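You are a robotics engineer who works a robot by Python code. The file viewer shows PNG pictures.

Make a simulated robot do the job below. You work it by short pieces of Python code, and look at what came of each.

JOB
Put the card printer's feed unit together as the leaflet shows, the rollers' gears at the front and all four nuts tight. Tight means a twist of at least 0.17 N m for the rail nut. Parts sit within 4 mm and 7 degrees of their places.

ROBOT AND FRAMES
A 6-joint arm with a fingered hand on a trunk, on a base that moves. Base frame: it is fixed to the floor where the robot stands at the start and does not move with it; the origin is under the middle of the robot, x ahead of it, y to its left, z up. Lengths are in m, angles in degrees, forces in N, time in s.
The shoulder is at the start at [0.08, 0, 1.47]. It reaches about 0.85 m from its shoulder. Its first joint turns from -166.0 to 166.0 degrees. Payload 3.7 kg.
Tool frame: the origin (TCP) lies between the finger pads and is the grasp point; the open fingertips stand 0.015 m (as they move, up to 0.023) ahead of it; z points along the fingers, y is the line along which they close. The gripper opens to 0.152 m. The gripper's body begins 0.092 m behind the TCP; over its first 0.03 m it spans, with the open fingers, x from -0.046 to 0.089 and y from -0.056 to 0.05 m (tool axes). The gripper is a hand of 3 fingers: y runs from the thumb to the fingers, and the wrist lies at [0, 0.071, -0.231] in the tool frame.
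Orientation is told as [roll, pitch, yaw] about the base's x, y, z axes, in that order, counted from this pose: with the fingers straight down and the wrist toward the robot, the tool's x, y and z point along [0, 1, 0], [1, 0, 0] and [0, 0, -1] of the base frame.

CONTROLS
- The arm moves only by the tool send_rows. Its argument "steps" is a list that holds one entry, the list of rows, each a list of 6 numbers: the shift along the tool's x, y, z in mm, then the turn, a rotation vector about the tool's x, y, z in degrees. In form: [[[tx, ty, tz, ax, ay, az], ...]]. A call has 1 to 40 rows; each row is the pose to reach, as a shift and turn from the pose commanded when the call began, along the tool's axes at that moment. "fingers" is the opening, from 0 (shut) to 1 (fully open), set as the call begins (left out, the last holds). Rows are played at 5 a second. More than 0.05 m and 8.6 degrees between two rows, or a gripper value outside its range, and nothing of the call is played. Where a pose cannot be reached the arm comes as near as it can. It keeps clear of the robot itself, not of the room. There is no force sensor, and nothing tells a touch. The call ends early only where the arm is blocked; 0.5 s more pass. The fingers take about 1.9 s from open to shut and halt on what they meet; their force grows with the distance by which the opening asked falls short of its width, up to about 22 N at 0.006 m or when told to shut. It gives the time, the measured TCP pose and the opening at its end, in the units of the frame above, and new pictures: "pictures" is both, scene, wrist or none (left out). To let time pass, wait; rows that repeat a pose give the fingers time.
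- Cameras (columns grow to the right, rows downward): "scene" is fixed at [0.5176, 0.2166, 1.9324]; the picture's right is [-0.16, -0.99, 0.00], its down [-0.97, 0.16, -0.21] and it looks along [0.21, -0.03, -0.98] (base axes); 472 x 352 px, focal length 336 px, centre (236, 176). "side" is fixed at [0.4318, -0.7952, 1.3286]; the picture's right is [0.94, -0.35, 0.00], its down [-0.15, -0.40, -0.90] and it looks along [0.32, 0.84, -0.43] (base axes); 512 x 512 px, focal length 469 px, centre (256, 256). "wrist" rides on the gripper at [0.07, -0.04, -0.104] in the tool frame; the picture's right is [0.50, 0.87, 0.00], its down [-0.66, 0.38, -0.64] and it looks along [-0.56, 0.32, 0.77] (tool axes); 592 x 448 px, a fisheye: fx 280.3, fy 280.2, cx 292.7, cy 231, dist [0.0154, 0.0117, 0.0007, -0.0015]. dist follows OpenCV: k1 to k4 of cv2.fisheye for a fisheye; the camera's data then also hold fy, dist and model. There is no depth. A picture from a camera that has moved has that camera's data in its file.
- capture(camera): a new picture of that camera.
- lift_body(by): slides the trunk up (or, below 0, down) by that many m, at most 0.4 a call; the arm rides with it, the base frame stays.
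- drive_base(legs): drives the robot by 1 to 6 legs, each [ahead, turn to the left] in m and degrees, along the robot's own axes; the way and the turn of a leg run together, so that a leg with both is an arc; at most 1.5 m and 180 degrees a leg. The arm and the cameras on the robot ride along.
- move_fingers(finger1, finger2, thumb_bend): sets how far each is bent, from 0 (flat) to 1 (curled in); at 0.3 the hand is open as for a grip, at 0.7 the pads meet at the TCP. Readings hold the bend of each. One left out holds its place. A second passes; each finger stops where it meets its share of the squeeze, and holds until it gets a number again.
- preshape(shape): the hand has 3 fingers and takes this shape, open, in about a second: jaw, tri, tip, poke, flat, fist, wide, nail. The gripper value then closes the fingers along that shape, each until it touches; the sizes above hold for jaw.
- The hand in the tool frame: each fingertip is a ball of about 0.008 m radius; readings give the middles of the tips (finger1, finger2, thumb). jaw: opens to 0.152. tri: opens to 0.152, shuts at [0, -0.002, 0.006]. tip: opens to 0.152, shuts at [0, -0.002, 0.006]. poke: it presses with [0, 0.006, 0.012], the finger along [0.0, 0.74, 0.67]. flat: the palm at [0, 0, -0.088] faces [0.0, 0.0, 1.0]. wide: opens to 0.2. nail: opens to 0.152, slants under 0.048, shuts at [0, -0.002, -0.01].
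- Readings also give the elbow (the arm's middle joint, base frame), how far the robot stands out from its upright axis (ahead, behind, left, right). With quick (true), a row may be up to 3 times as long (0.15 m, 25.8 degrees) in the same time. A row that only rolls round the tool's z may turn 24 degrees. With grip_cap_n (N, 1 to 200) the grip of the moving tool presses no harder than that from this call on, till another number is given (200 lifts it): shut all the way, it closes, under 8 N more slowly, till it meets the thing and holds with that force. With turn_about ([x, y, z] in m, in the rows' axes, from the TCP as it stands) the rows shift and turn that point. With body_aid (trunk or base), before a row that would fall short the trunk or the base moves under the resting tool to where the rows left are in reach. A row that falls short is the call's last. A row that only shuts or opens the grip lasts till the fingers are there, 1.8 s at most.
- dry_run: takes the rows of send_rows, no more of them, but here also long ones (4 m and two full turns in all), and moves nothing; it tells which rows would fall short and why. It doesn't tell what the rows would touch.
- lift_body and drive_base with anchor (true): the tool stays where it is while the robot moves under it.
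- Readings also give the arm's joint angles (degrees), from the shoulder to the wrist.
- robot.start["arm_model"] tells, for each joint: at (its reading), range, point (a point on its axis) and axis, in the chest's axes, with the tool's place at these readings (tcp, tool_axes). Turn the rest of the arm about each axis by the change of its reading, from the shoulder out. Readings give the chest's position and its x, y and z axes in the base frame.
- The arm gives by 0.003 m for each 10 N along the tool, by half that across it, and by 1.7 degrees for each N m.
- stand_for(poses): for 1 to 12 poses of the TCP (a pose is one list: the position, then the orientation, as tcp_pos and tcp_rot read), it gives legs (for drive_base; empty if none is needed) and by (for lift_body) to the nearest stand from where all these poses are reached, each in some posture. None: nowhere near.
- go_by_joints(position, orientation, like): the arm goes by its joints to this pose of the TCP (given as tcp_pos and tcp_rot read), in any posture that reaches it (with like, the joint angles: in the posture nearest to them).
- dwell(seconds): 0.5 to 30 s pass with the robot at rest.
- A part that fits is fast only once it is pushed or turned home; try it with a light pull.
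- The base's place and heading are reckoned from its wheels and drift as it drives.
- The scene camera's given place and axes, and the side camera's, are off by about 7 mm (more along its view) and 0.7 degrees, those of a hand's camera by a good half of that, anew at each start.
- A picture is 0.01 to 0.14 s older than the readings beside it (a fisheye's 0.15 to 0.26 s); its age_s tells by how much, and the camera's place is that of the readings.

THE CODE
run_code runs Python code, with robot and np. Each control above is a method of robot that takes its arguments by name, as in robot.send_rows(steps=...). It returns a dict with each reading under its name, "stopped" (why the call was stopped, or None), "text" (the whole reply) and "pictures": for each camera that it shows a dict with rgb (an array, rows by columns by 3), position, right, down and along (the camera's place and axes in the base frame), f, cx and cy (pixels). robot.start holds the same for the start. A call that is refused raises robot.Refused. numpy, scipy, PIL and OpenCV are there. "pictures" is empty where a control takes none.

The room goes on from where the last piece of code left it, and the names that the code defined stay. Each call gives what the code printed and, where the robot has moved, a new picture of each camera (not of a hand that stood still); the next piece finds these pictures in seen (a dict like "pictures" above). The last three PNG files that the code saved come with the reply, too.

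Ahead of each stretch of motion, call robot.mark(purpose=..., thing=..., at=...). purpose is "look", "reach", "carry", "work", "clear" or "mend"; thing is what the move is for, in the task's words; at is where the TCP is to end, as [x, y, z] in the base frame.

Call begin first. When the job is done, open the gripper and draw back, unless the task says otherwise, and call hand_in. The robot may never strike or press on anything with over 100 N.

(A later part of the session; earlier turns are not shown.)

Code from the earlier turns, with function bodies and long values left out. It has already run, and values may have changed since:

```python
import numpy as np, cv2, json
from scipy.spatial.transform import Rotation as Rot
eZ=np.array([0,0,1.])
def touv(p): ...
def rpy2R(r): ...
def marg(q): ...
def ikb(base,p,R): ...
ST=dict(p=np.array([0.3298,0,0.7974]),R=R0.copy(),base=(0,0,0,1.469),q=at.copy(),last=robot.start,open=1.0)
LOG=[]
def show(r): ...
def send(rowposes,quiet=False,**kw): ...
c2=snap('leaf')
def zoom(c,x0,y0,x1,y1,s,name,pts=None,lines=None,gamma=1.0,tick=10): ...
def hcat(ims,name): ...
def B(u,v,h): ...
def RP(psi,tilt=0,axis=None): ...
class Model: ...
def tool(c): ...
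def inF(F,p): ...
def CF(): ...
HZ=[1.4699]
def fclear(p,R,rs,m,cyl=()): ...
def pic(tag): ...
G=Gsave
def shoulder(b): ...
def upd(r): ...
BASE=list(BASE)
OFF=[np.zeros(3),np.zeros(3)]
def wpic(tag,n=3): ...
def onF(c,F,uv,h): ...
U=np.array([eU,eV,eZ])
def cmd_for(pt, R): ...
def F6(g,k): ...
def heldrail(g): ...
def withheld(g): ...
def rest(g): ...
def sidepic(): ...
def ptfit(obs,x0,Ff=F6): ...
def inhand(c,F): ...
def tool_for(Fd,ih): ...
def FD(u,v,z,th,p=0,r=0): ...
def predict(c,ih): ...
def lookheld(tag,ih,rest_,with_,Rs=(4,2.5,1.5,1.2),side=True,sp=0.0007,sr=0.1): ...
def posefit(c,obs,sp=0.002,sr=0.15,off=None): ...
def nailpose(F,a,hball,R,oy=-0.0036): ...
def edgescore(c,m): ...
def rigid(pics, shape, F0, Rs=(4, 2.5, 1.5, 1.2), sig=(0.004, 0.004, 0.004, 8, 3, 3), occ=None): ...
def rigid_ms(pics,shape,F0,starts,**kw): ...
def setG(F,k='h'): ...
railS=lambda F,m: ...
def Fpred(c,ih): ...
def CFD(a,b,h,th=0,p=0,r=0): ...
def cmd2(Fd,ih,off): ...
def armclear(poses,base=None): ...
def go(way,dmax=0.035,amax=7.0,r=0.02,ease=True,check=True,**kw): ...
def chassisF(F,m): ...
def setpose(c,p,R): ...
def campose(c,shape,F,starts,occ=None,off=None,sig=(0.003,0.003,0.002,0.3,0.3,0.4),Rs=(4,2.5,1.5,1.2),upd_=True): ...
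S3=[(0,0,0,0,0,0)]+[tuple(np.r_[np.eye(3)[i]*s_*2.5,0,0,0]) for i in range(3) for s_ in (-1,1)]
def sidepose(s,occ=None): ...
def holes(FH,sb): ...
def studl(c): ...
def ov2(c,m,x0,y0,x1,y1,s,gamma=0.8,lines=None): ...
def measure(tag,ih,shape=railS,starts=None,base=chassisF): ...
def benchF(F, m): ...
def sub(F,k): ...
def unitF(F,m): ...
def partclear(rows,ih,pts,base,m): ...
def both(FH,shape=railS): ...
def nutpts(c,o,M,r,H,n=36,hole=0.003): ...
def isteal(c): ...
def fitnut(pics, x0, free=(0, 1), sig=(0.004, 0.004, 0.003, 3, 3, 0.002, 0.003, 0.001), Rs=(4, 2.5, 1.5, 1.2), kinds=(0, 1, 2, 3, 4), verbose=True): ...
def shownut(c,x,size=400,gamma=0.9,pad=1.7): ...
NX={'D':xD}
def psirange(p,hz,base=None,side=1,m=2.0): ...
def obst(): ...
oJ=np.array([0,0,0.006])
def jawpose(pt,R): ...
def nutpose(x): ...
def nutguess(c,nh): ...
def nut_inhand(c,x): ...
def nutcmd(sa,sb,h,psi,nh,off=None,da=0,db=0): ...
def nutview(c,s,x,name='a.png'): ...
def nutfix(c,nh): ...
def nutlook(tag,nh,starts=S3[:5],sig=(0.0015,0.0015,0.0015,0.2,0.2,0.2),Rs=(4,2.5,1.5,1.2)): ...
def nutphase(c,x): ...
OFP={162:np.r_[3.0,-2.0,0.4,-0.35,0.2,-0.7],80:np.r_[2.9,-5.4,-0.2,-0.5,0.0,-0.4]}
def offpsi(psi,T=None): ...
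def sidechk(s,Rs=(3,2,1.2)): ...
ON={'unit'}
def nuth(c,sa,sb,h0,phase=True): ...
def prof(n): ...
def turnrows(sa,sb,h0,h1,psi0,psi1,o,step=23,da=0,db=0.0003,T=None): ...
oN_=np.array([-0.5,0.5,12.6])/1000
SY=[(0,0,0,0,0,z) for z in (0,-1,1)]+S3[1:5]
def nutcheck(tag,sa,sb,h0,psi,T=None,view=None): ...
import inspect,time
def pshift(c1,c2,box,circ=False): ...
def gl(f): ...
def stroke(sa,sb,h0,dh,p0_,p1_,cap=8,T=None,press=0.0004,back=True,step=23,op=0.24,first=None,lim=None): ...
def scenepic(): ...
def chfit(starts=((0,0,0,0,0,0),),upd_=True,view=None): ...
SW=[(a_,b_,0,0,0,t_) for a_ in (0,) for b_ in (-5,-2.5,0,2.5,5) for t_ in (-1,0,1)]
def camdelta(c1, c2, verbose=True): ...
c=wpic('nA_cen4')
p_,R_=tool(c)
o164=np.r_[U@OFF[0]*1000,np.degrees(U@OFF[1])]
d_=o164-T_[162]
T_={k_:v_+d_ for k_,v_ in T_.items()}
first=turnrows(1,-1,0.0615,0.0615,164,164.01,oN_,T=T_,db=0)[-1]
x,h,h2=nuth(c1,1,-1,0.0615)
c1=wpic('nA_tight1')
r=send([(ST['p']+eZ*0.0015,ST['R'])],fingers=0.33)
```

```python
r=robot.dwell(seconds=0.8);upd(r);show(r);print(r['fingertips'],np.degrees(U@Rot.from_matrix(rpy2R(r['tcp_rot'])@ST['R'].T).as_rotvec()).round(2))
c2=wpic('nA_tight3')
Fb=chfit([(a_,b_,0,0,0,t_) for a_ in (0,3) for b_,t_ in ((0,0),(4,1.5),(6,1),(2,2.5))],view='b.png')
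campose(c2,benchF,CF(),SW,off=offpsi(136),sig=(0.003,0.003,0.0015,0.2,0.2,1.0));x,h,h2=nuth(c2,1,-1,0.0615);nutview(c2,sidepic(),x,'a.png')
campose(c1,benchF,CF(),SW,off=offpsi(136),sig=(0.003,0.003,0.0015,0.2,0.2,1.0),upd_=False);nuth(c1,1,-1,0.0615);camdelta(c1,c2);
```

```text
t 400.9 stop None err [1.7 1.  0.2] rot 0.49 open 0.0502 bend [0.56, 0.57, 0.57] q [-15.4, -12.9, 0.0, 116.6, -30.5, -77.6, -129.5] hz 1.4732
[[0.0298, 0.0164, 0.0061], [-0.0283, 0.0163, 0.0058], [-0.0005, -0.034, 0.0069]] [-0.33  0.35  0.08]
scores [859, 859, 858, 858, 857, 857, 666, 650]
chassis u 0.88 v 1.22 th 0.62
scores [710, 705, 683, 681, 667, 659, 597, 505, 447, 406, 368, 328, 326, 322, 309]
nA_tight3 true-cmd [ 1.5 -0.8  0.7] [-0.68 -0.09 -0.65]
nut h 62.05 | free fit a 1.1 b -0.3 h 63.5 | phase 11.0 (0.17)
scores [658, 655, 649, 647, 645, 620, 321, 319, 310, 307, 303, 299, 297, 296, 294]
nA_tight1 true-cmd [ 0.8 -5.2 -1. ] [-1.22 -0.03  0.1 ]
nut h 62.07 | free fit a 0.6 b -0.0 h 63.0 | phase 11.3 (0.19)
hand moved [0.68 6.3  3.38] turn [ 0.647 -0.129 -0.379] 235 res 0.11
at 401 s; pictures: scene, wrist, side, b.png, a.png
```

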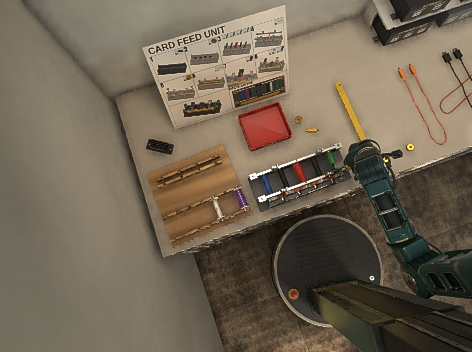

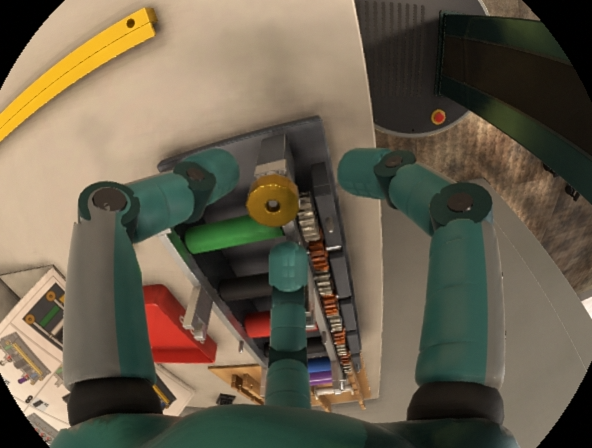

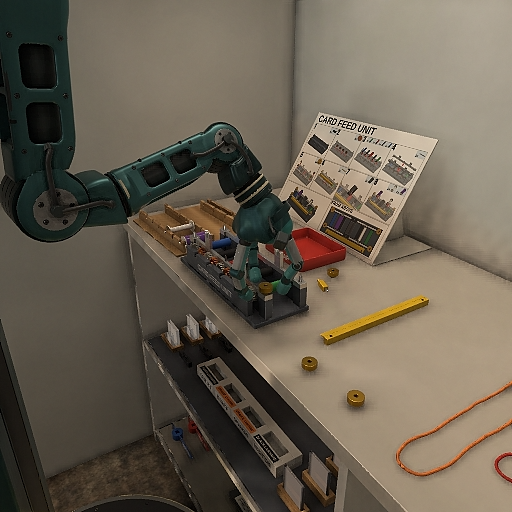

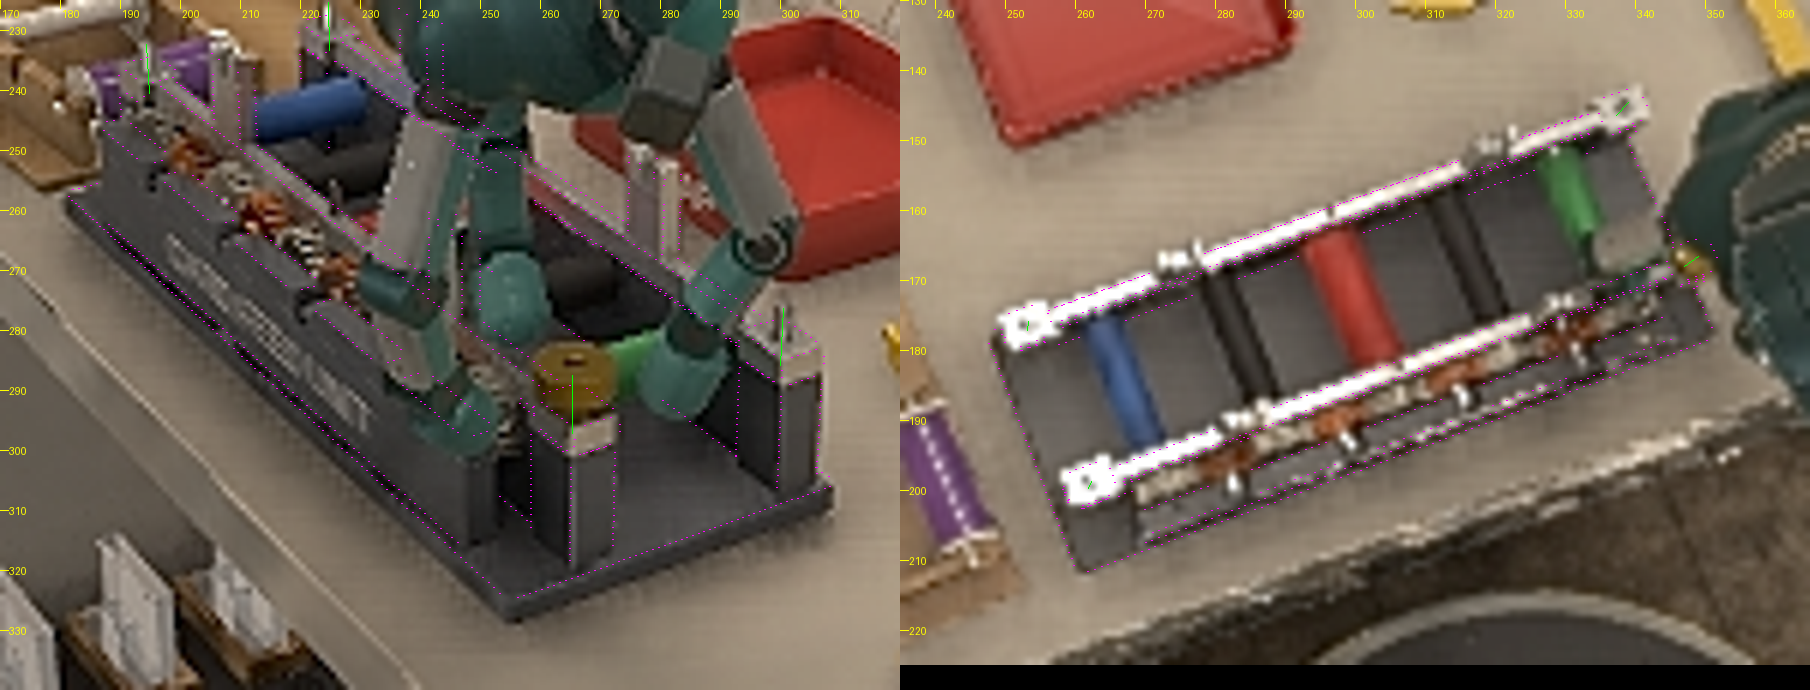

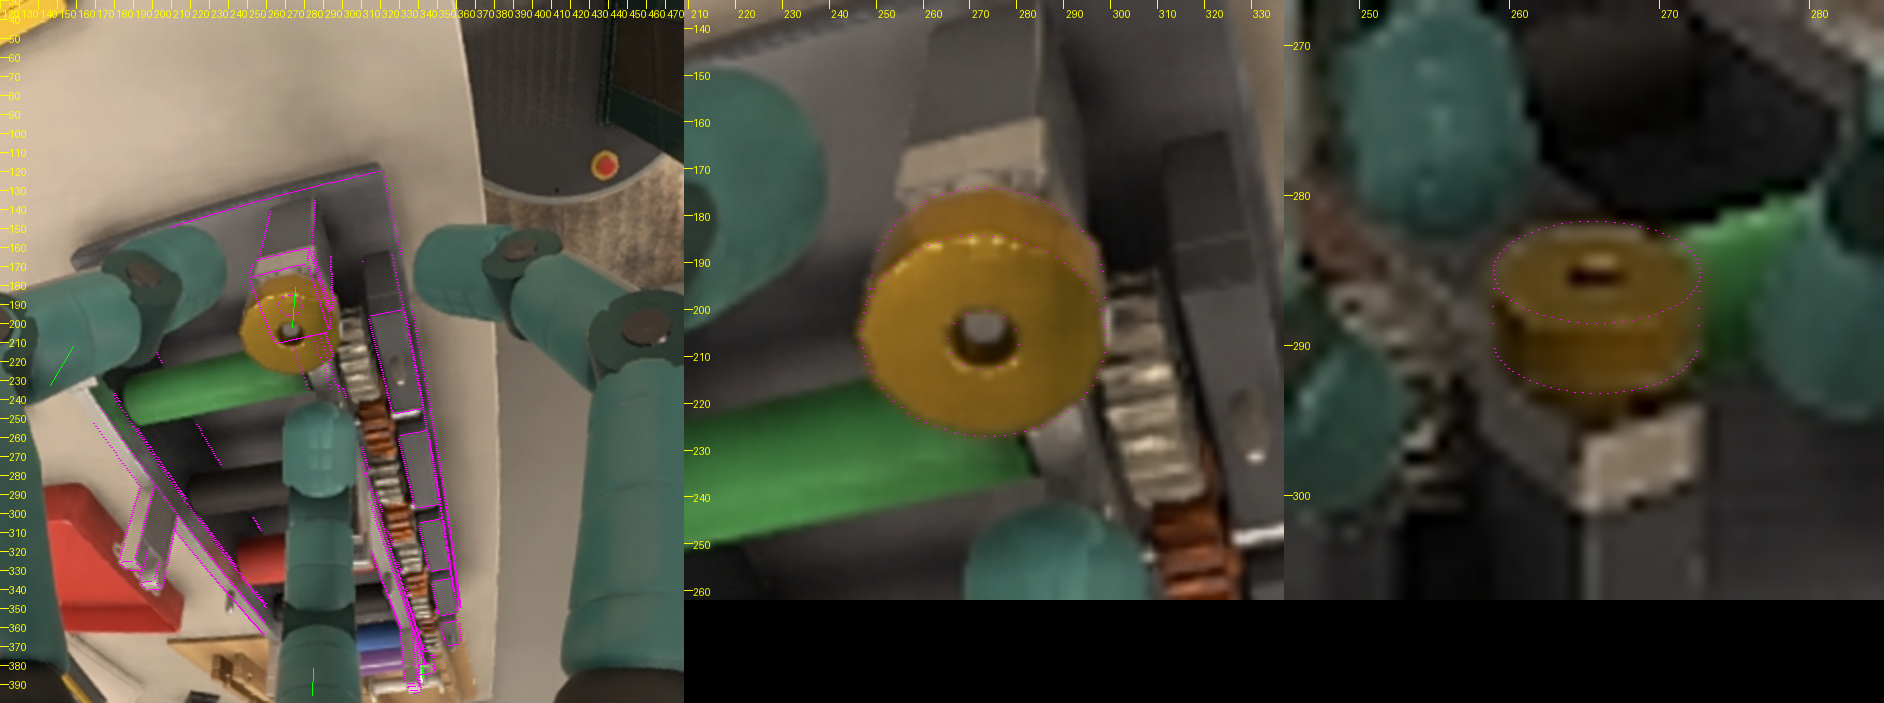

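```python
def tshift(T,psi,k=(0.7,0.7,0.7)):
    o=offpsi(psi,T);d=np.r_[(U@(OFF[0]-o[0]))*1000*np.array(k),0,0,0];return {a_:np.array(v_,float)+d for a_,v_ in T.items()}
def tighten(tag,sa,sb,h,psi,T,ang=20,f=0.095,cap=22):
    first=turnrows(sa,sb,h,h,psi,psi+.01,oN_,T=T,db=0)[-1];d=np.linalg.norm(first[0]-ST['p'])
    if d>0.002: send([((ST['p']+first[0])/2,first[1]),first],quiet=True)
    r=send([first,first,first,first]+turnrows(sa,sb,h,h,psi,psi-ang,oN_,T=T,db=0,step=7),fingers=f,grip_cap_n=cap);print(r['fingertips'])
    time.sleep(0.4);c1=wpic(tag+'_ld');r=send([(ST['p'],ST['R'])],fingers=0.27);time.sleep(0.8);c2=wpic(tag+'_un')
    for k_ in (c2,c1):
        campose(k_,benchF,CF(),SW,off=offpsi(psi-ang,T),sig=(0.003,0.003,0.0015,0.2,0.2,1.0),upd_=k_ is c2);x,h1,h2=nuth(k_,sa,sb,h)
    y=camdelta(c1,c2);p_,R_=tool(c1);rr=U@(CF()(sa*0.145,sb*G['bw'],h)-p_);print('nut from TCP',(rr*1000).round(1))
    Fh=-(U@y[:3])*3.3;M=-y[5]/1.7;print('moment at TCP %.2f, about the nut %.2f N m'%(M,M-(rr[0]*Fh[1]-rr[1]*Fh[0])))
    hcat([zoom(k_,215,140,365,280,5,None,gamma=0.7) for k_ in (c1,c2)],'a.png');return c1,c2
robot.mark(purpose="work",thing="rail nut (front right), tighten",at=[float(v) for v in CF()(0.145,-G['bw'],0.074)])
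T_=tshift(OFP,136);c1,c2=tighten('nA_t2',1,-1,0.0617,136,T_)
```

```text
t 404.8 stop None err [3.2 1.9 0.6] rot 0.35 open 0.0196 bend [0.65, 0.66, 0.65] q [-17.5, -8.1, 0.0, 111.4, -37.8, -89.2, -111.3] hz 1.4738
[[0.0157, 0.0089, 0.0048], [-0.0133, 0.0073, 0.0042], [0.0002, -0.0157, 0.0067]]
t 406.0 stop None err [ 1.4  0.9 -1. ] rot 0.5 open 0.0414 bend [0.6, 0.6, 0.59] q [-17.6, -8.2, 0.0, 111.4, -37.7, -89.5, -111.2] hz 1.4739
scores [829, 829, 824, 823, 820, 706, 699, 495, 475, 460, 449, 447, 415, 407, 390]
nA_t2_un true-cmd [ 1.  -0.6 -1.8] [-1.03  0.46 -0.18]
nut h 63.06 | free fit a 0.0 b 1.4 h 62.3 | phase 10.8 (0.18)
scores [644, 641, 641, 638, 530, 527, 436, 397, 383, 333, 332, 315, 315, 304, 304]
nA_t2_ld true-cmd [ 1.4  1.  -1.5] [-0.85  0.4   0.04]
nut h 62.66 | free fit a -0.3 b 1.8 h 61.5 | phase 8.1 (0.11)
hand moved [-0.46 -1.72 -0.18] turn [-0.181  0.008 -0.262] 241 res 0.09
nut from TCP [ -0.2  -3.1 -10.7]
moment at TCP 0.15, about the nut 0.15 N m
at 406 s; pictures: scene, wrist, side, a.png
```

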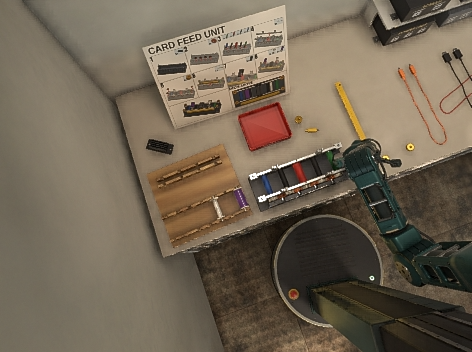

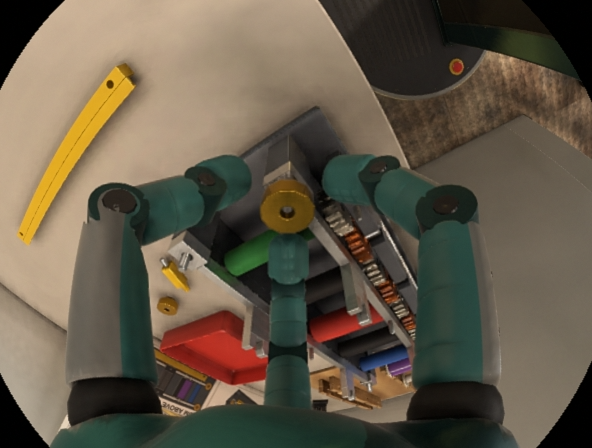

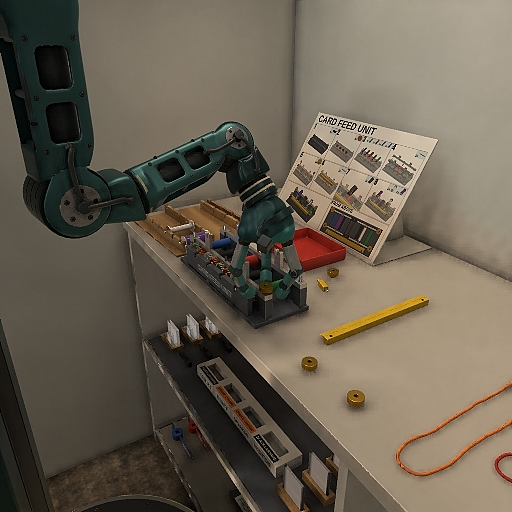

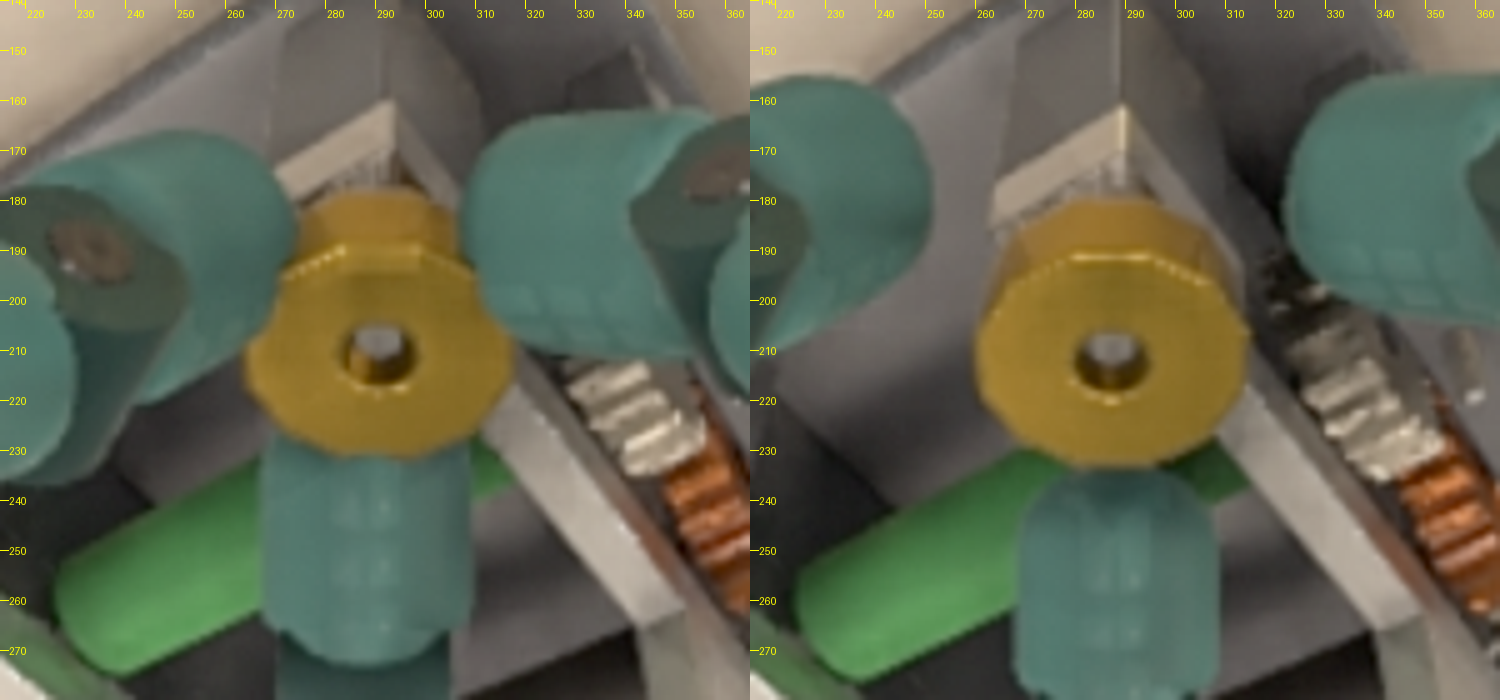

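```python
def tighten(tag,sa,sb,h,psi,T,ang=35,f=0.07,cap=200,op=0.27):
    first=turnrows(sa,sb,h,h,psi,psi+.01,oN_,T=T,db=0)[-1];d=np.linalg.norm(first[0]-ST['p'])
    if d>0.0012: send([first],quiet=True)
    else: first=(ST['p'],ST['R'])
    r=send([first,first,first]+turnrows(sa,sb,h,h,psi,psi-ang,oN_,T=T,db=0,step=7),fingers=f,grip_cap_n=cap);print(r['fingertips'])
    time.sleep(0.4);c1=wpic(tag+'_ld');r=send([(ST['p'],ST['R'])],fingers=op);time.sleep(0.8);c2=wpic(tag+'_un')
    for k_ in (c2,c1):
        campose(k_,benchF,CF(),SW,off=offpsi(psi-ang,T),sig=(0.003,0.003,0.0015,0.2,0.2,1.0),upd_=k_ is c2);x,h1,h2=nuth(k_,sa,sb,h)
    y=camdelta(c1,c2);p_,R_=tool(c1);rr=U@(CF()(sa*0.145,sb*G['bw'],h)-p_);print('nut from TCP',(rr*1000).round(1))
    Fh=-(U@y[:3])*3.3;M=-y[5]/1.7;print('moment at TCP %.2f, about the nut %.2f N m'%(M,M-(rr[0]*Fh[1]-rr[1]*Fh[0])))
    hcat([zoom(k_,215,140,365,280,5,None,gamma=0.7) for k_ in (c1,c2)],'a.png');return c1,c2
T_=tshift(T_,116,(0.6,0.6,0.6));c1,c2=tighten('nA_t3',1,-1,0.0617,116,T_)
```

```text
t 409.6 stop None err [-1.5  0.1 -1. ] rot 0.41 open 0.0218 bend [0.67, 0.65, 0.65] q [-17.5, -1.6, 0.0, 104.9, -40.9, -111.1, -84.9] hz 1.4739
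[[0.0138, 0.0084, 0.0049], [-0.0159, 0.0087, 0.0052], [-0.0001, -0.0162, 0.0051]]
t 411.0 stop None err [ 1.7  1.3 -0.6] rot 0.24 open 0.0413 bend [0.59, 0.6, 0.59] q [-17.4, -1.2, 0.0, 104.9, -40.9, -111.5, -84.8] hz 1.4735
scores [854, 850, 848, 841, 829, 743, 608, 607, 570, 564, 556, 539, 500, 464, 461]
nA_t3_un true-cmd [ 1.2 -0.7  0. ] [-0.91  0.2  -0.09]
nut h 64.07 | free fit a -0.0 b 1.4 h 63.0 | phase 2.1 (0.16)
scores [751, 750, 748, 748, 734, 725, 641, 533, 501, 483, 471, 456, 450, 429, 424]
nA_t3_ld true-cmd [ 2.1 -4.2 -0.6] [-0.85  0.08  0.34]
nut h 63.24 | free fit a -0.2 b 0.9 h 62.5 | phase 29.3 (0.12)
hand moved [-1.12  2.63  1.61] turn [-0.054 -0.029 -0.705] 220 res 0.09
nut from TCP [ -1.1   2.  -13.1]
moment at TCP 0.41, about the nut 0.41 N m
at 411 s; pictures: scene, wrist, side, a.png
```

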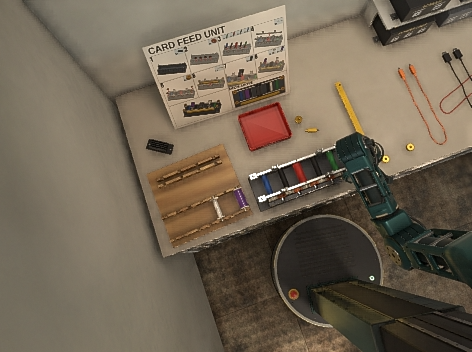

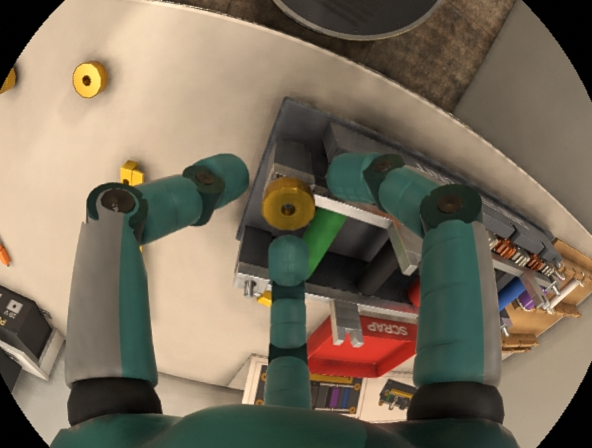

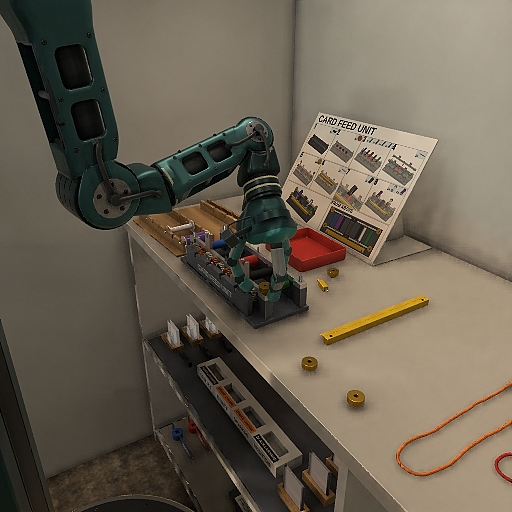

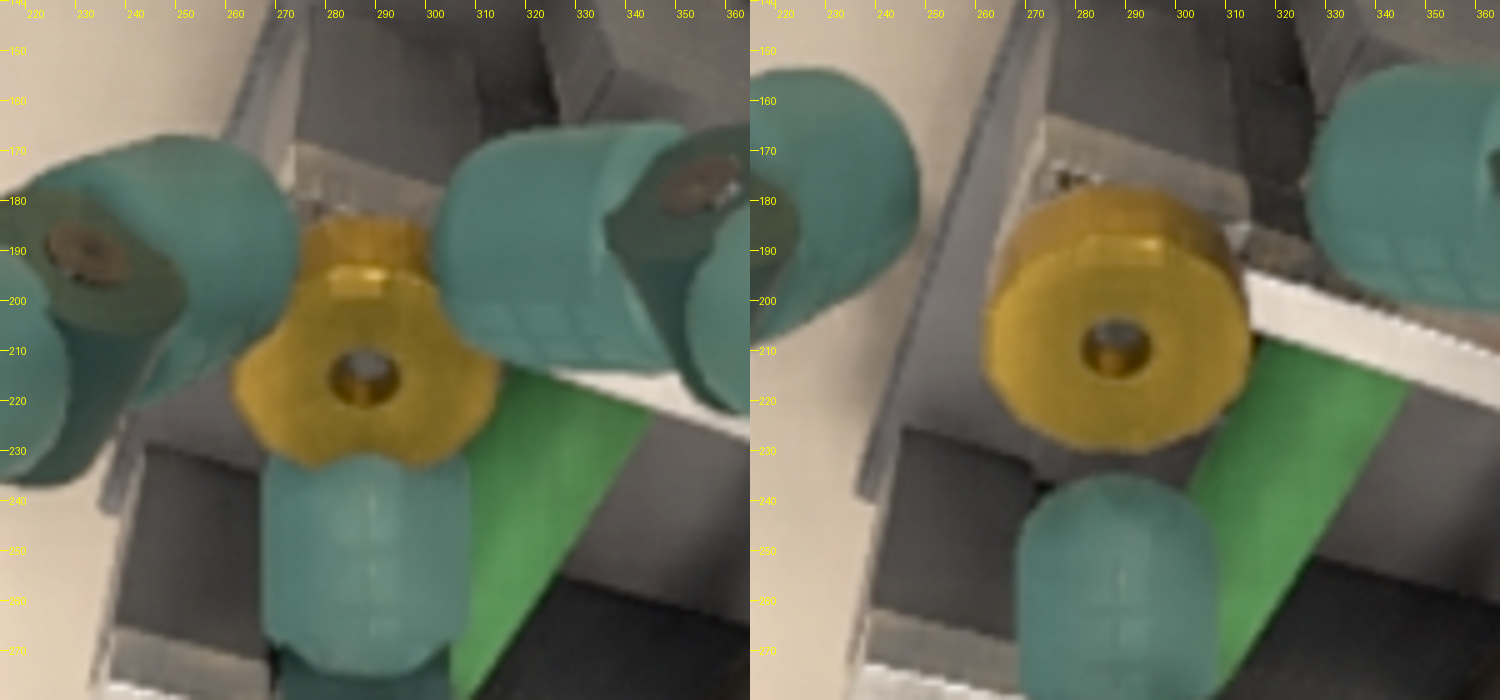

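```python
print(NX,oJ,ON,S3,SY)
Fb=chfit()
```

```text
{'D': array([ 0.0752,  0.1816, -0.001 ,  0.    ,  0.    ,  0.0121,  0.0093,  0.003 ]), 'A': array([ 0.1972, -0.0267, -0.001 ,  0.    ,  0.    ,  0.012 ,  0.0093,  0.003 ]), 'B': array([ 0.2912, -0.0458, -0.001 ,  0.    ,  0.    ,  0.012 ,  0.0093,  0.003 ]), 'C': array([ 0.386 , -0.0358, -0.001 ,  0.    ,  0.    ,  0.012 ,  0.0093,  0.003 ])} [0.    0.    0.006] {'unit'} [(0, 0, 0, 0, 0, 0), (np.float64(-2.5), np.float64(-0.0), np.float64(-0.0), np.float64(0.0), np.float64(0.0), np.float64(0.0)), (np.float64(2.5), np.float64(0.0), np.float64(0.0), np.float64(0.0), np.float64(0.0), np.float64(0.0)), (np.float64(-0.0), np.float64(-2.5), np.float64(-0.0), np.float64(0.0), np.float64(0.0), np.float64(0.0)), (np.float64(0.0), np.float64(2.5), np.float64(0.0), np.float64(0.0), np.float64(0.0), np.float64(0.0)), (np.float64(-0.0), np.float64(-0.0), np.float64(-2.5), np.float64(0.0), np.float64(0.0), np.float64(0.0)), (np.float64(0.0), np.float64(0.0), np.float64(2.5), np.float64(0.0), np.float64(0.0), np.float64(0.0))] [(0, 0, 0, 0, 0, 0), (0, 0, 0, 0, 0, -1), (0, 0, 0, 0, 0, 1), (np.float64(-2.5), np.float64(-0.0), np.float64(-0.0), np.float64(0.0), np.float64(0.0), np.float64(0.0)), (np.float64(2.5), np.float64(0.0), np.float64(0.0), np.float64(0.0), np.float64(0.0), np.float64(0.0)), (np.float64(-0.0), np.float64(-2.5), np.float64(-0.0), np.float64(0.0), np.float64(0.0), np.float64(0.0)), (np.float64(0.0), np.float64(2.5), np.float64(0.0), np.float64(0.0), np.float64(0.0), np.float64(0.0))]
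scores [788]
chassis u 1.07 v 1.38 th 0.60
at 411 s; pictures: none, as the robot has not moved
```

```python
m_=obst()
for sa,sb in ((-1,-1),(-1,1),(1,1)):
    print(sa,sb)
    for psi in range(55,220,10):
        p_=CF()(sa*0.145,sb*G['bw'],0.0745);R_=RP(psi);q_=ikb((*BASE[:3],HZ[0]),p_-OFF[0],R_)
        if q_ is None or marg(q_)<0: continue
        print('  ',psi,'marg %.1f'%marg(q_),'elbow %.0f'%q_[3],fclear(p_,R_,[0.027]*3,m_),'arm %.3f'%armclear([(p_,R_)]))
for nm in 'BCD':
    print(nm)
    for psi in range(70,190,10):
        p_=B(NX[nm][0],NX[nm][1],G['bz']+0.0178);R_=RP(psi);out=[]
        for hz in (1.475,1.43,1.39):
            q_=ikb((*BASE[:3],hz),p_-OFF[0],R_);out.append(None if q_ is None else (round(marg(q_)),round(q_[3])))
        print('  ',psi,out,fclear(p_,R_,[0.027]*3,m_))
```

```text
-1 -1
   115 marg 2.3 elbow 76 {'box': [14.3, 9.4, 5.5]} arm 0.184
   125 marg 7.2 elbow 79 {'box': [14.3, 9.9, 8.0]} arm 0.185
   135 marg 12.5 elbow 83 {'box': [13.6, 10.8, 9.3]} arm 0.185
   145 marg 18.1 elbow 86 {'box': [10.7, 11.5, 10.1]} arm 0.186
   155 marg 23.8 elbow 89 {'box': [8.2, 11.5, 11.4]} arm 0.187
   165 marg 29.7 elbow 91 {'box': [6.7, 10.9, 12.7]} arm 0.188
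   175 marg 35.5 elbow 94 {'box': [6.0, 10.1, 13.5]} arm 0.189
   185 marg 40.8 elbow 96 {'box': [6.0, 9.8, 13.5]} arm 0.189
   195 marg 29.9 elbow 98 {'box': [4.2, 10.0, 12.9]} arm 0.188
   205 marg 18.0 elbow 99 {'box': [3.4, 10.9, 11.6]} arm 0.187
   215 marg 5.1 elbow 100 {'box': [3.4, 12.2, 10.3]} arm 0.185
-1 1
   55 marg 0.6 elbow 32 {'box': [9.7, 13.3, 9.1]} arm 0.202
   65 marg 0.7 elbow 35 {'box': [9.5, 13.3, 6.3]} arm 0.202
   75 marg 1.4 elbow 40 {'box': [9.9, 12.6, 4.2]} arm 0.199
   85 marg 2.9 elbow 45 {'box': [10.8, 11.4, 3.3]} arm 0.195
   95 marg 5.3 elbow 50 {'box': [12.3, 10.0, 3.3]} arm 0.191
   105 marg 8.5 elbow 54 {'box': [13.6, 9.2, 3.7]} arm 0.187
   115 marg 12.3 elbow 59 {'box': [14.3, 9.0, 5.4]} arm 0.183
   125 marg 16.8 elbow 64 {'box': [14.4, 9.4, 7.9]} arm 0.179
   135 marg 21.7 elbow 68 {'box': [13.7, 10.4, 9.4]} arm 0.176
   145 marg 27.0 elbow 72 {'box': [12.4, 11.1, 10.0]} arm 0.173
   155 marg 32.4 elbow 76 {'box': [11.1, 11.1, 11.2]} arm 0.171
   165 marg 37.9 elbow 79 {'box': [10.2, 10.5, 12.6]} arm 0.170
   175 marg 43.1 elbow 82 {'box': [9.1, 9.7, 13.3]} arm 0.169
   185 marg 33.9 elbow 84 {'box': [6.3, 9.5, 13.3]} arm 0.168
   195 marg 22.1 elbow 86 {'box': [4.2, 9.9, 12.6]} arm 0.167
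   205 marg 9.2 elbow 87 {'box': [3.3, 10.8, 11.4]} arm 0.166
1 1
   75 marg 3.8 elbow 86 {'box': [9.3, 13.2, 10.7]} arm 0.160
   85 marg 9.2 elbow 89 {'box': [10.2, 11.8, 11.4]} arm 0.158
   95 marg 14.9 elbow 92 {'box': [11.6, 10.4, 11.4]} arm 0.158
   105 marg 20.8 elbow 95 {'box': [12.9, 9.5, 10.8]} arm 0.158
   115 marg 26.9 elbow 97 {'box': [13.6, 8.6, 9.9]} arm 0.159
   125 marg 32.9 elbow 100 {'box': [13.7, 5.9, 9.5]} arm 0.160
   135 marg 38.6 elbow 102 {'box': [13.0, 3.8, 9.7]} arm 0.163
   145 marg 32.3 elbow 103 {'box': [11.7, 3.2, 10.4]} arm 0.165
   155 marg 20.6 elbow 105 {'box': [10.4, 3.1, 11.7]} arm 0.168
   165 marg 7.8 elbow 105 {'box': [9.6, 3.6, 13.1]} arm 0.171
   185 marg 3.5 elbow 105 {'box': [9.8, 8.2, 13.8]} arm 0.175
   195 marg 16.6 elbow 105 {'box': [10.7, 9.3, 13.2]} arm 0.177
   205 marg 28.7 elbow 104 {'box': [11.4, 10.2, 11.8]} arm 0.178
   215 marg 39.6 elbow 102 {'box': [11.4, 11.6, 10.4]} arm 0.179
B
   70 [(25, 88), (17, 98), (11, 106)] {'box': [89.0, 114.3, 146.9]}
   80 [(31, 90), (24, 101), (17, 109)] {'box': [94.8, 107.5, 148.2]}
   90 [(38, 93), (30, 103), (23, 111)] {'box': [101.4, 99.6, 148.6]}
   100 [(44, 95), (36, 105), (29, 113)] {'box': [108.1, 91.2, 148.3]}
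   110 [(47, 96), (41, 106), (33, 114)] {'box': [115.1, 83.7, 147.1]}
   120 [(35, 98), (30, 108), (26, 116)] {'box': [121.5, 77.7, 145.1]}
   130 [(21, 98), (17, 109), (15, 117)] {'box': [126.2, 73.6, 142.5]}
   140 [(5, 99), (3, 109), (2, 117)] {'box': [130.7, 71.1, 139.2]}
   150 [(-4, 99), (-5, 109), (-5, 117)] {'box': [134.9, 70.3, 135.4]}
   160 [(12, 99), (10, 109), (8, 117)] {'box': [138.8, 72.0, 131.1]}
   170 [(27, 98), (23, 108), (20, 116)] {'box': [142.1, 76.1, 126.6]}
   180 [(40, 97), (35, 107), (31, 115)] {'box': [144.9, 82.2, 121.3]}
C
   70 [(36, 77), (28, 87), (21, 95)] {'box': [179.2, 208.8, 241.8]}
   80 [(42, 79), (34, 90), (27, 98)] {'box': [185.8, 201.2, 243.0]}
   90 [(48, 82), (40, 92), (32, 100)] {'box': [193.2, 193.6, 243.5]}
   100 [(44, 84), (39, 94), (35, 102)] {'box': [200.9, 186.2, 243.1]}
   110 [(32, 86), (27, 96), (24, 104)] {'box': [208.3, 179.0, 241.9]}
   120 [(18, 87), (15, 97), (12, 105)] {'box': [215.3, 173.0, 240.0]}
   130 [(2, 87), (1, 98), (0, 106)] {'box': [220.9, 168.6, 237.3]}
   140 [(-2, 87), (-3, 98), (-3, 106)] {'box': [225.5, 166.0, 234.1]}
   150 [(14, 87), (11, 97), (9, 105)] {'box': [229.7, 165.1, 230.2]}
   160 [(28, 86), (24, 96), (21, 104)] {'box': [233.6, 165.8, 226.0]}
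   170 [(41, 84), (36, 95), (32, 103)] {'box': [237.0, 168.5, 221.4]}
   180 [(50, 82), (41, 93), (34, 101)] {'box': [239.7, 173.1, 215.8]}
D
   70 [None, None, (17, 25)] {'box': [-10.1, 10.3, 18.9]}
   80 [None, None, (17, 37)] {'box': [-9.9, 3.0, 25.2]}
   90 [None, (20, 22), (20, 45)] {'box': [-3.9, -3.9, 30.9]}
   100 [None, (33, 36), (23, 52)] {'box': [1.0, -9.9, 35.8]}
   110 [None, (36, 45), (28, 58)] {'box': [-0.2, -10.1, 40.3]}
   120 [(26, 28), (40, 51), (33, 63)] {'box': [-0.5, -10.1, 43.1]}
   130 [(36, 38), (45, 56), (37, 67)] {'box': [-0.2, -10.1, 40.4]}
   140 [(42, 44), (50, 60), (42, 71)] {'box': [0.8, -10.1, 37.1]}
   150 [(47, 49), (41, 64), (37, 73)] {'box': [2.8, -10.1, 33.2]}
   160 [(35, 52), (29, 66), (25, 76)] {'box': [5.5, -10.1, 29.0]}
   170 [(19, 54), (15, 68), (13, 77)] {'box': [8.9, -10.1, 24.4]}
   180 [(2, 55), (1, 69), (0, 78)] {'box': [13.4, -10.1, 17.9]}
at 411 s; pictures: none, as the robot has not moved
```

```python
def rho_(p):
    d=(touv(p)-shoulder((*BASE[:3],HZ[0])))[:2];return np.degrees(np.arctan2(-d[0],d[1]))
def nutabove(nm,psi,h): return jawpose(B(NX[nm][0],NX[nm][1],G['bz']+h),RP(psi))
def looknut(tag,nm,view=None,starts=S3[:5]):
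    c=wpic(tag);campose(c,benchF,CF(),starts,sig=(0.002,0.002,0.0015,0.2,0.2,0.3))
    x=fitnut([c],NX[nm][:3],free=(0,1),Rs=(6,4,2.5,1.5,1.2));NX[nm]=x;p_,R_=tool(c);print('nut in tool',(R_.T@(B(*x[:3])-p_)*1000).round(1),'ball h over bench %.1f'%((touv(p_+R_@oJ)[2]-G['bz'])*1e3))
    if view: hcat([ov2(c,benchF(CF(),Model()),120,30,480,400,1.9),shownut(c,x,600,pad=2.2)],view)
    return c,x
OFF[0]=np.array([1.2,-0.7,-0.3])@U/1000;OFF[1]=np.radians(np.array([-0.6,0.2,-0.3])@U)
robot.mark(purpose="reach",thing="second rail nut",at=[float(v) for v in nutabove('B',130,0.0118)[0]])
w1=(ST['p']+eZ*0.035,RP(86));w2=jawpose(B(0.26,-0.045,0.105),RP(124));w3=nutabove('B',130,0.040)
r=go([w1,w2,w3],r=0.025,fingers=0.26);time.sleep(0.4)
c,x=looknut('nB_low','B','a.png')
```

```text
t 413.6 stop None err [ 1.7 -0.3 -0.4] rot 0.31 open 0.0404 bend [0.6, 0.6, 0.59] q [19.4, -9.0, 0.0, 105.3, -16.3, -59.1, -153.6] hz 1.4735
scores [313, 313, 312, 310, 268]
nB_low true-cmd [ 1.3 -2.9 -1. ] [-0.96  0.25 -0.46]
nut [290.9  -45.16  -1.     0.     0.    12.     9.3    3.5 ] [71]
nut in tool [-2.6 -1.6 41.3] ball h over bench 39.3
at 414 s; pictures: scene, wrist, side, a.png
```

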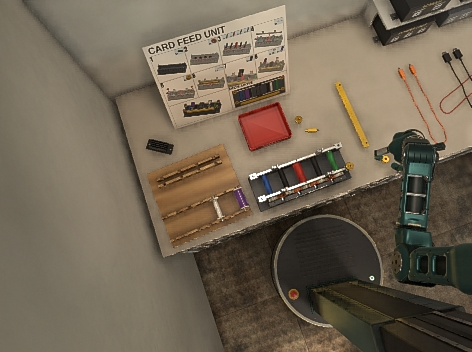

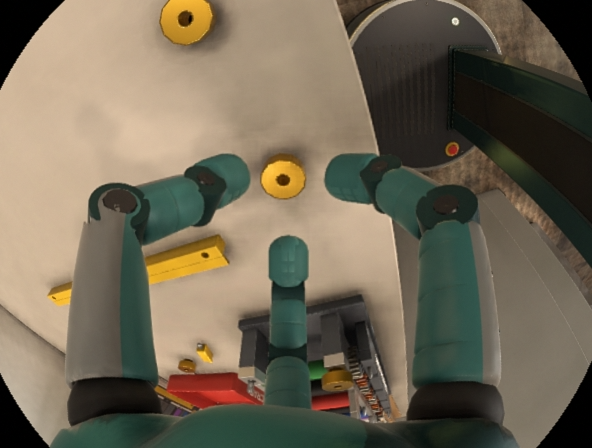

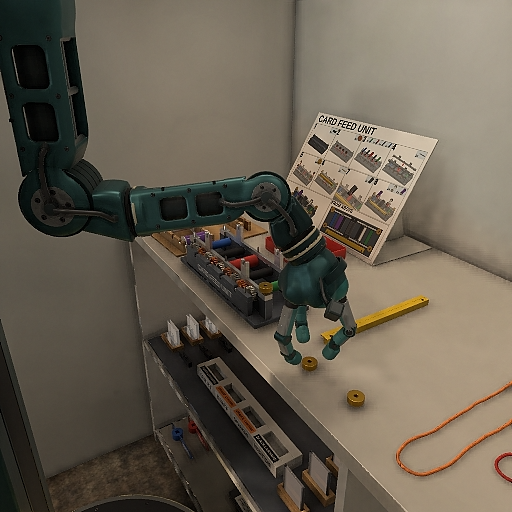

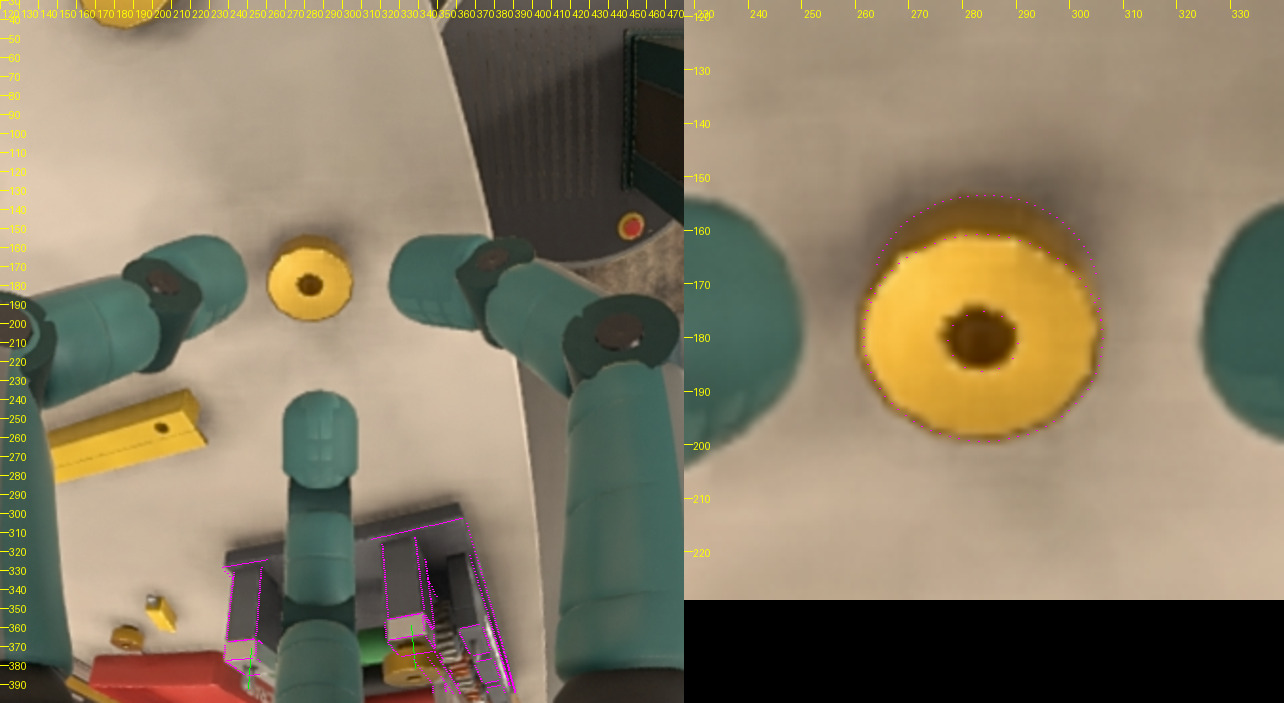

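```python
s=sidepic();xa=fitnut([s,c],touv(CF()(0.145,-G['bw'],0.0617)),free=(0,1,2),Rs=(3,2,1.2),sig=(0.0005,0.0005,0.003,2,2,0,0,0));print('nut A',(inF(CF(),B(*xa[:3]))*1000).round(1));im1=shownut(s,xa,600,pad=2.8)
r=go([nutabove('B',130,0.0120)],dmax=0.012);time.sleep(0.4)
c,x=looknut('nB_down','B');hcat([im1,shownut(c,x,600,pad=2.2),shownut(sidepic(),x,600,pad=2.8)],'a.png')
```

```text
nut [146.34 -34.24  60.89   0.     0.    12.     9.3    3.5 ] [60, 72]
nut A [144.9 -37.1  61.8]
t 414.8 stop None err [ 1.1  1.2 -0.9] rot 0.34 open 0.0404 bend [0.6, 0.6, 0.59] q [19.2, -8.6, 0.0, 98.9, -17.2, -52.9, -151.8] hz 1.4735
scores [198, 197, 197, 196, 154]
nB_down true-cmd [ 2.3 -4.2 -0.5] [-0.89  0.18 -0.3 ]
nut [291.81 -46.35  -1.     0.     0.    12.     9.3    3.5 ] [72]
nut in tool [-0.2 -0.  14.5] ball h over bench 12.5
at 415 s; pictures: scene, wrist, side, a.png
```

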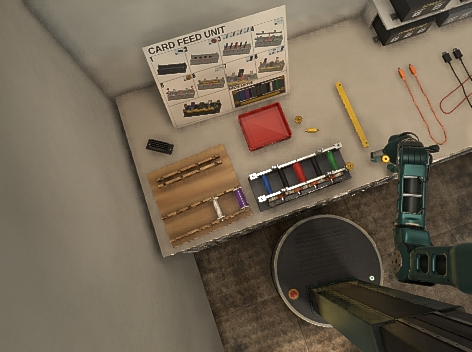

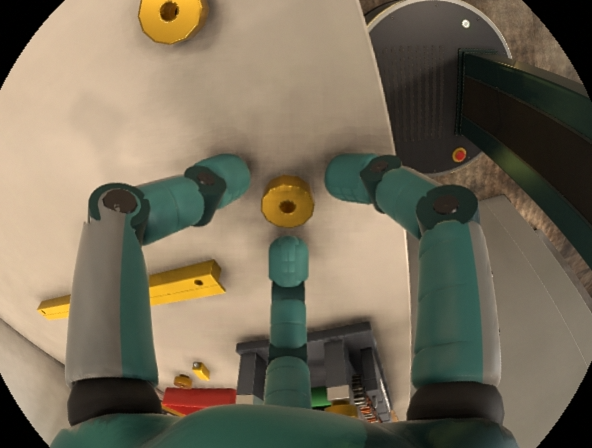

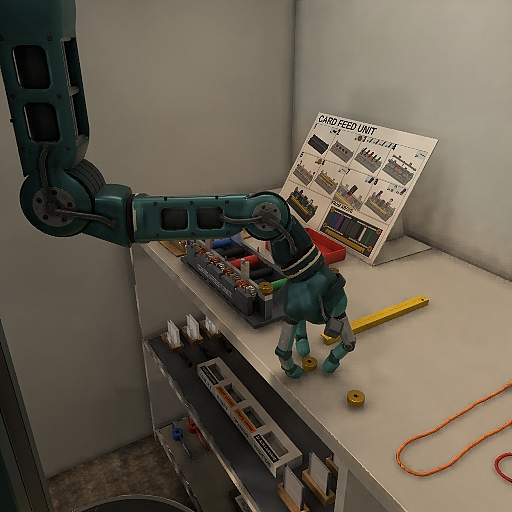

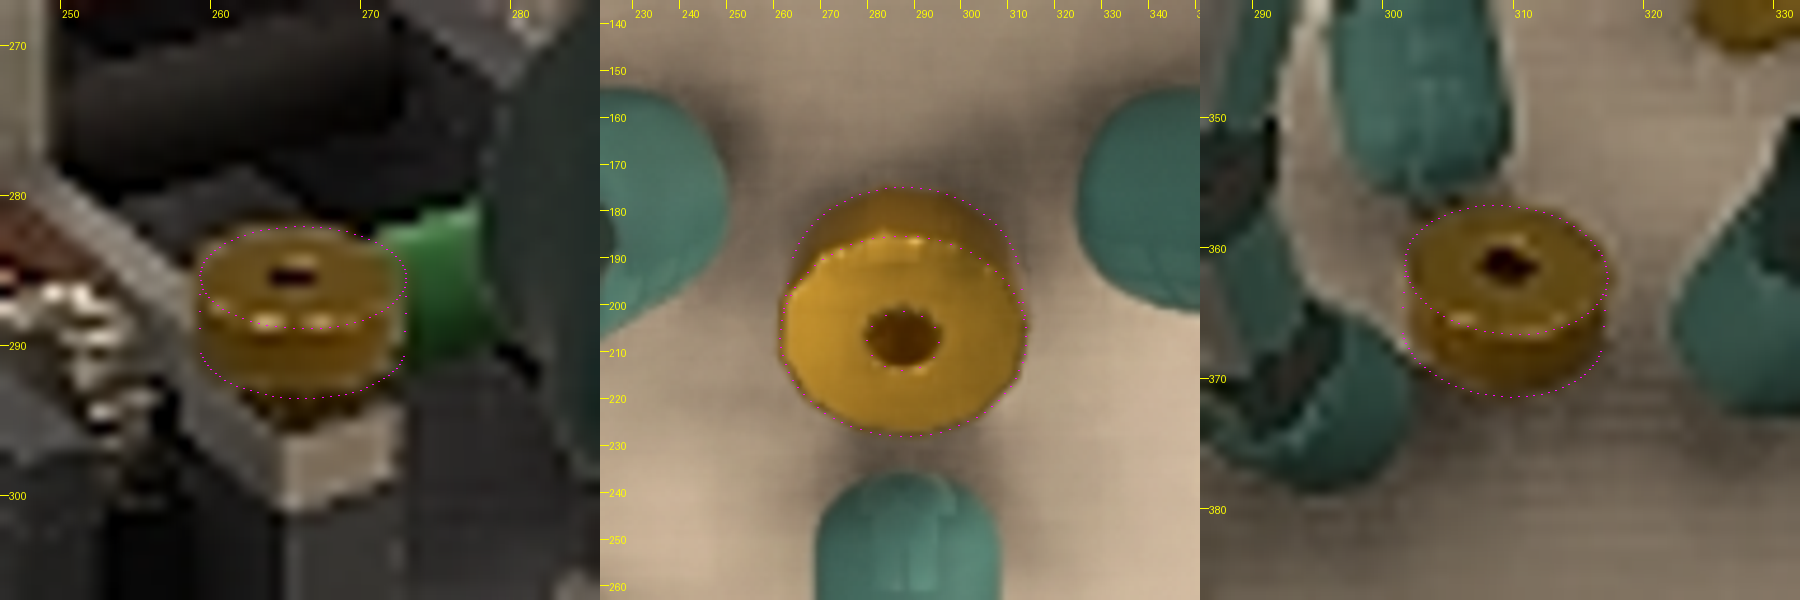

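```python
def shutnut(dz):
    p_=ST['p']-eZ*dz;r=send([(p_,ST['R'])]*5,fingers=0,grip_cap_n=6);print(r['fingertips']);assert 0.016<r['opening']<0.026;return r
r=shutnut(0.0012)
c=wpic('nB_shut');campose(c,benchF,CF(),S3[:1],sig=(0.001,0.001,0.001,0.2,0.2,0.3));x=fitnut([c],NX['B'][:3],free=(0,1,2),Rs=(3,2,1.2),sig=(0.002,0.002,0.0005,2,2,0,0,0));nh=nut_inhand(c,x)
OFF[0]=np.array([1.2,-1.5,-0.5])@U/1000;OFF[1]=np.radians(np.array([-0.6,0.2,-0.3])@U)
goal=nutcmd(-1,-1,0.0785,213,nh)
robot.mark(purpose="carry",thing="second rail nut",at=[float(v) for v in nutcmd(-1,-1,0.0645,213,nh)[0]])
def relp(u,v,h,rl=160): p_=B(u,v,h);return (p_,RP(rho_(p_)+rl))
way=[(ST['p']+eZ*0.03,ST['R']),relp(0.25,-0.04,0.125),relp(0.12,-0.03,0.135),relp(0.0,-0.035,0.135),(goal[0]+eZ*0.04,RP(211)),goal]
r=go(way,r=0.03,dmax=lambda p: 0.012 if touv(p)[2]<0.03 or (touv(p)[0]<-0.12 and touv(p)[2]<0.11) else 0.04);time.sleep(0.6)
c,s,x,nh=nutlook('nB_over',nh,starts=S3+[(3,3,0,0,0,0),(-3,3,0,0,0,0),(3,-3,0,0,0,0),(-3,-3,0,0,0,0)],sig=(0.003,0.003,0.002,0.3,0.3,0.4));nutview(c,s,x)
```

```text
t 416.1 stop None err [ 0.6  0.3 -0.5] rot 0.28 open 0.0199 bend [0.65, 0.65, 0.64] q [19.2, -8.6, 0.0, 98.7, -17.3, -52.7, -151.7] hz 1.4735
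[[0.0158, 0.0091, 0.0065], [-0.0157, 0.009, 0.006], [0.0006, -0.0178, 0.006]]
scores [194]
nB_shut true-cmd [ 2.6 -4.7 -0.2] [-0.78  0.17 -0.35]
nut [290.96 -46.98  -1.41   0.     0.    12.     9.3    3.5 ] [45]
in hand [-0.8  1.  14. ] [-0.1 -0.2]
t 420.4 stop None err [ 2.3  2.3 -0.6] rot 0.27 open 0.0191 bend [0.65, 0.65, 0.65] q [-55.0, 3.0, 0.0, 103.6, -9.9, -67.1, -165.7] hz 1.4735
scores [854, 801, 676, 408, 404, 401, 400, 376, 369, 368, 320]
nB_over true-cmd [1.7 3.1 0.7] [-0.45  0.55 -0.54]
nut vs stud: a -0.4 b 4.7 h 79.3
in hand [-1.5  0.4 14.5]
at 420 s; pictures: scene, wrist, side, a.png
```

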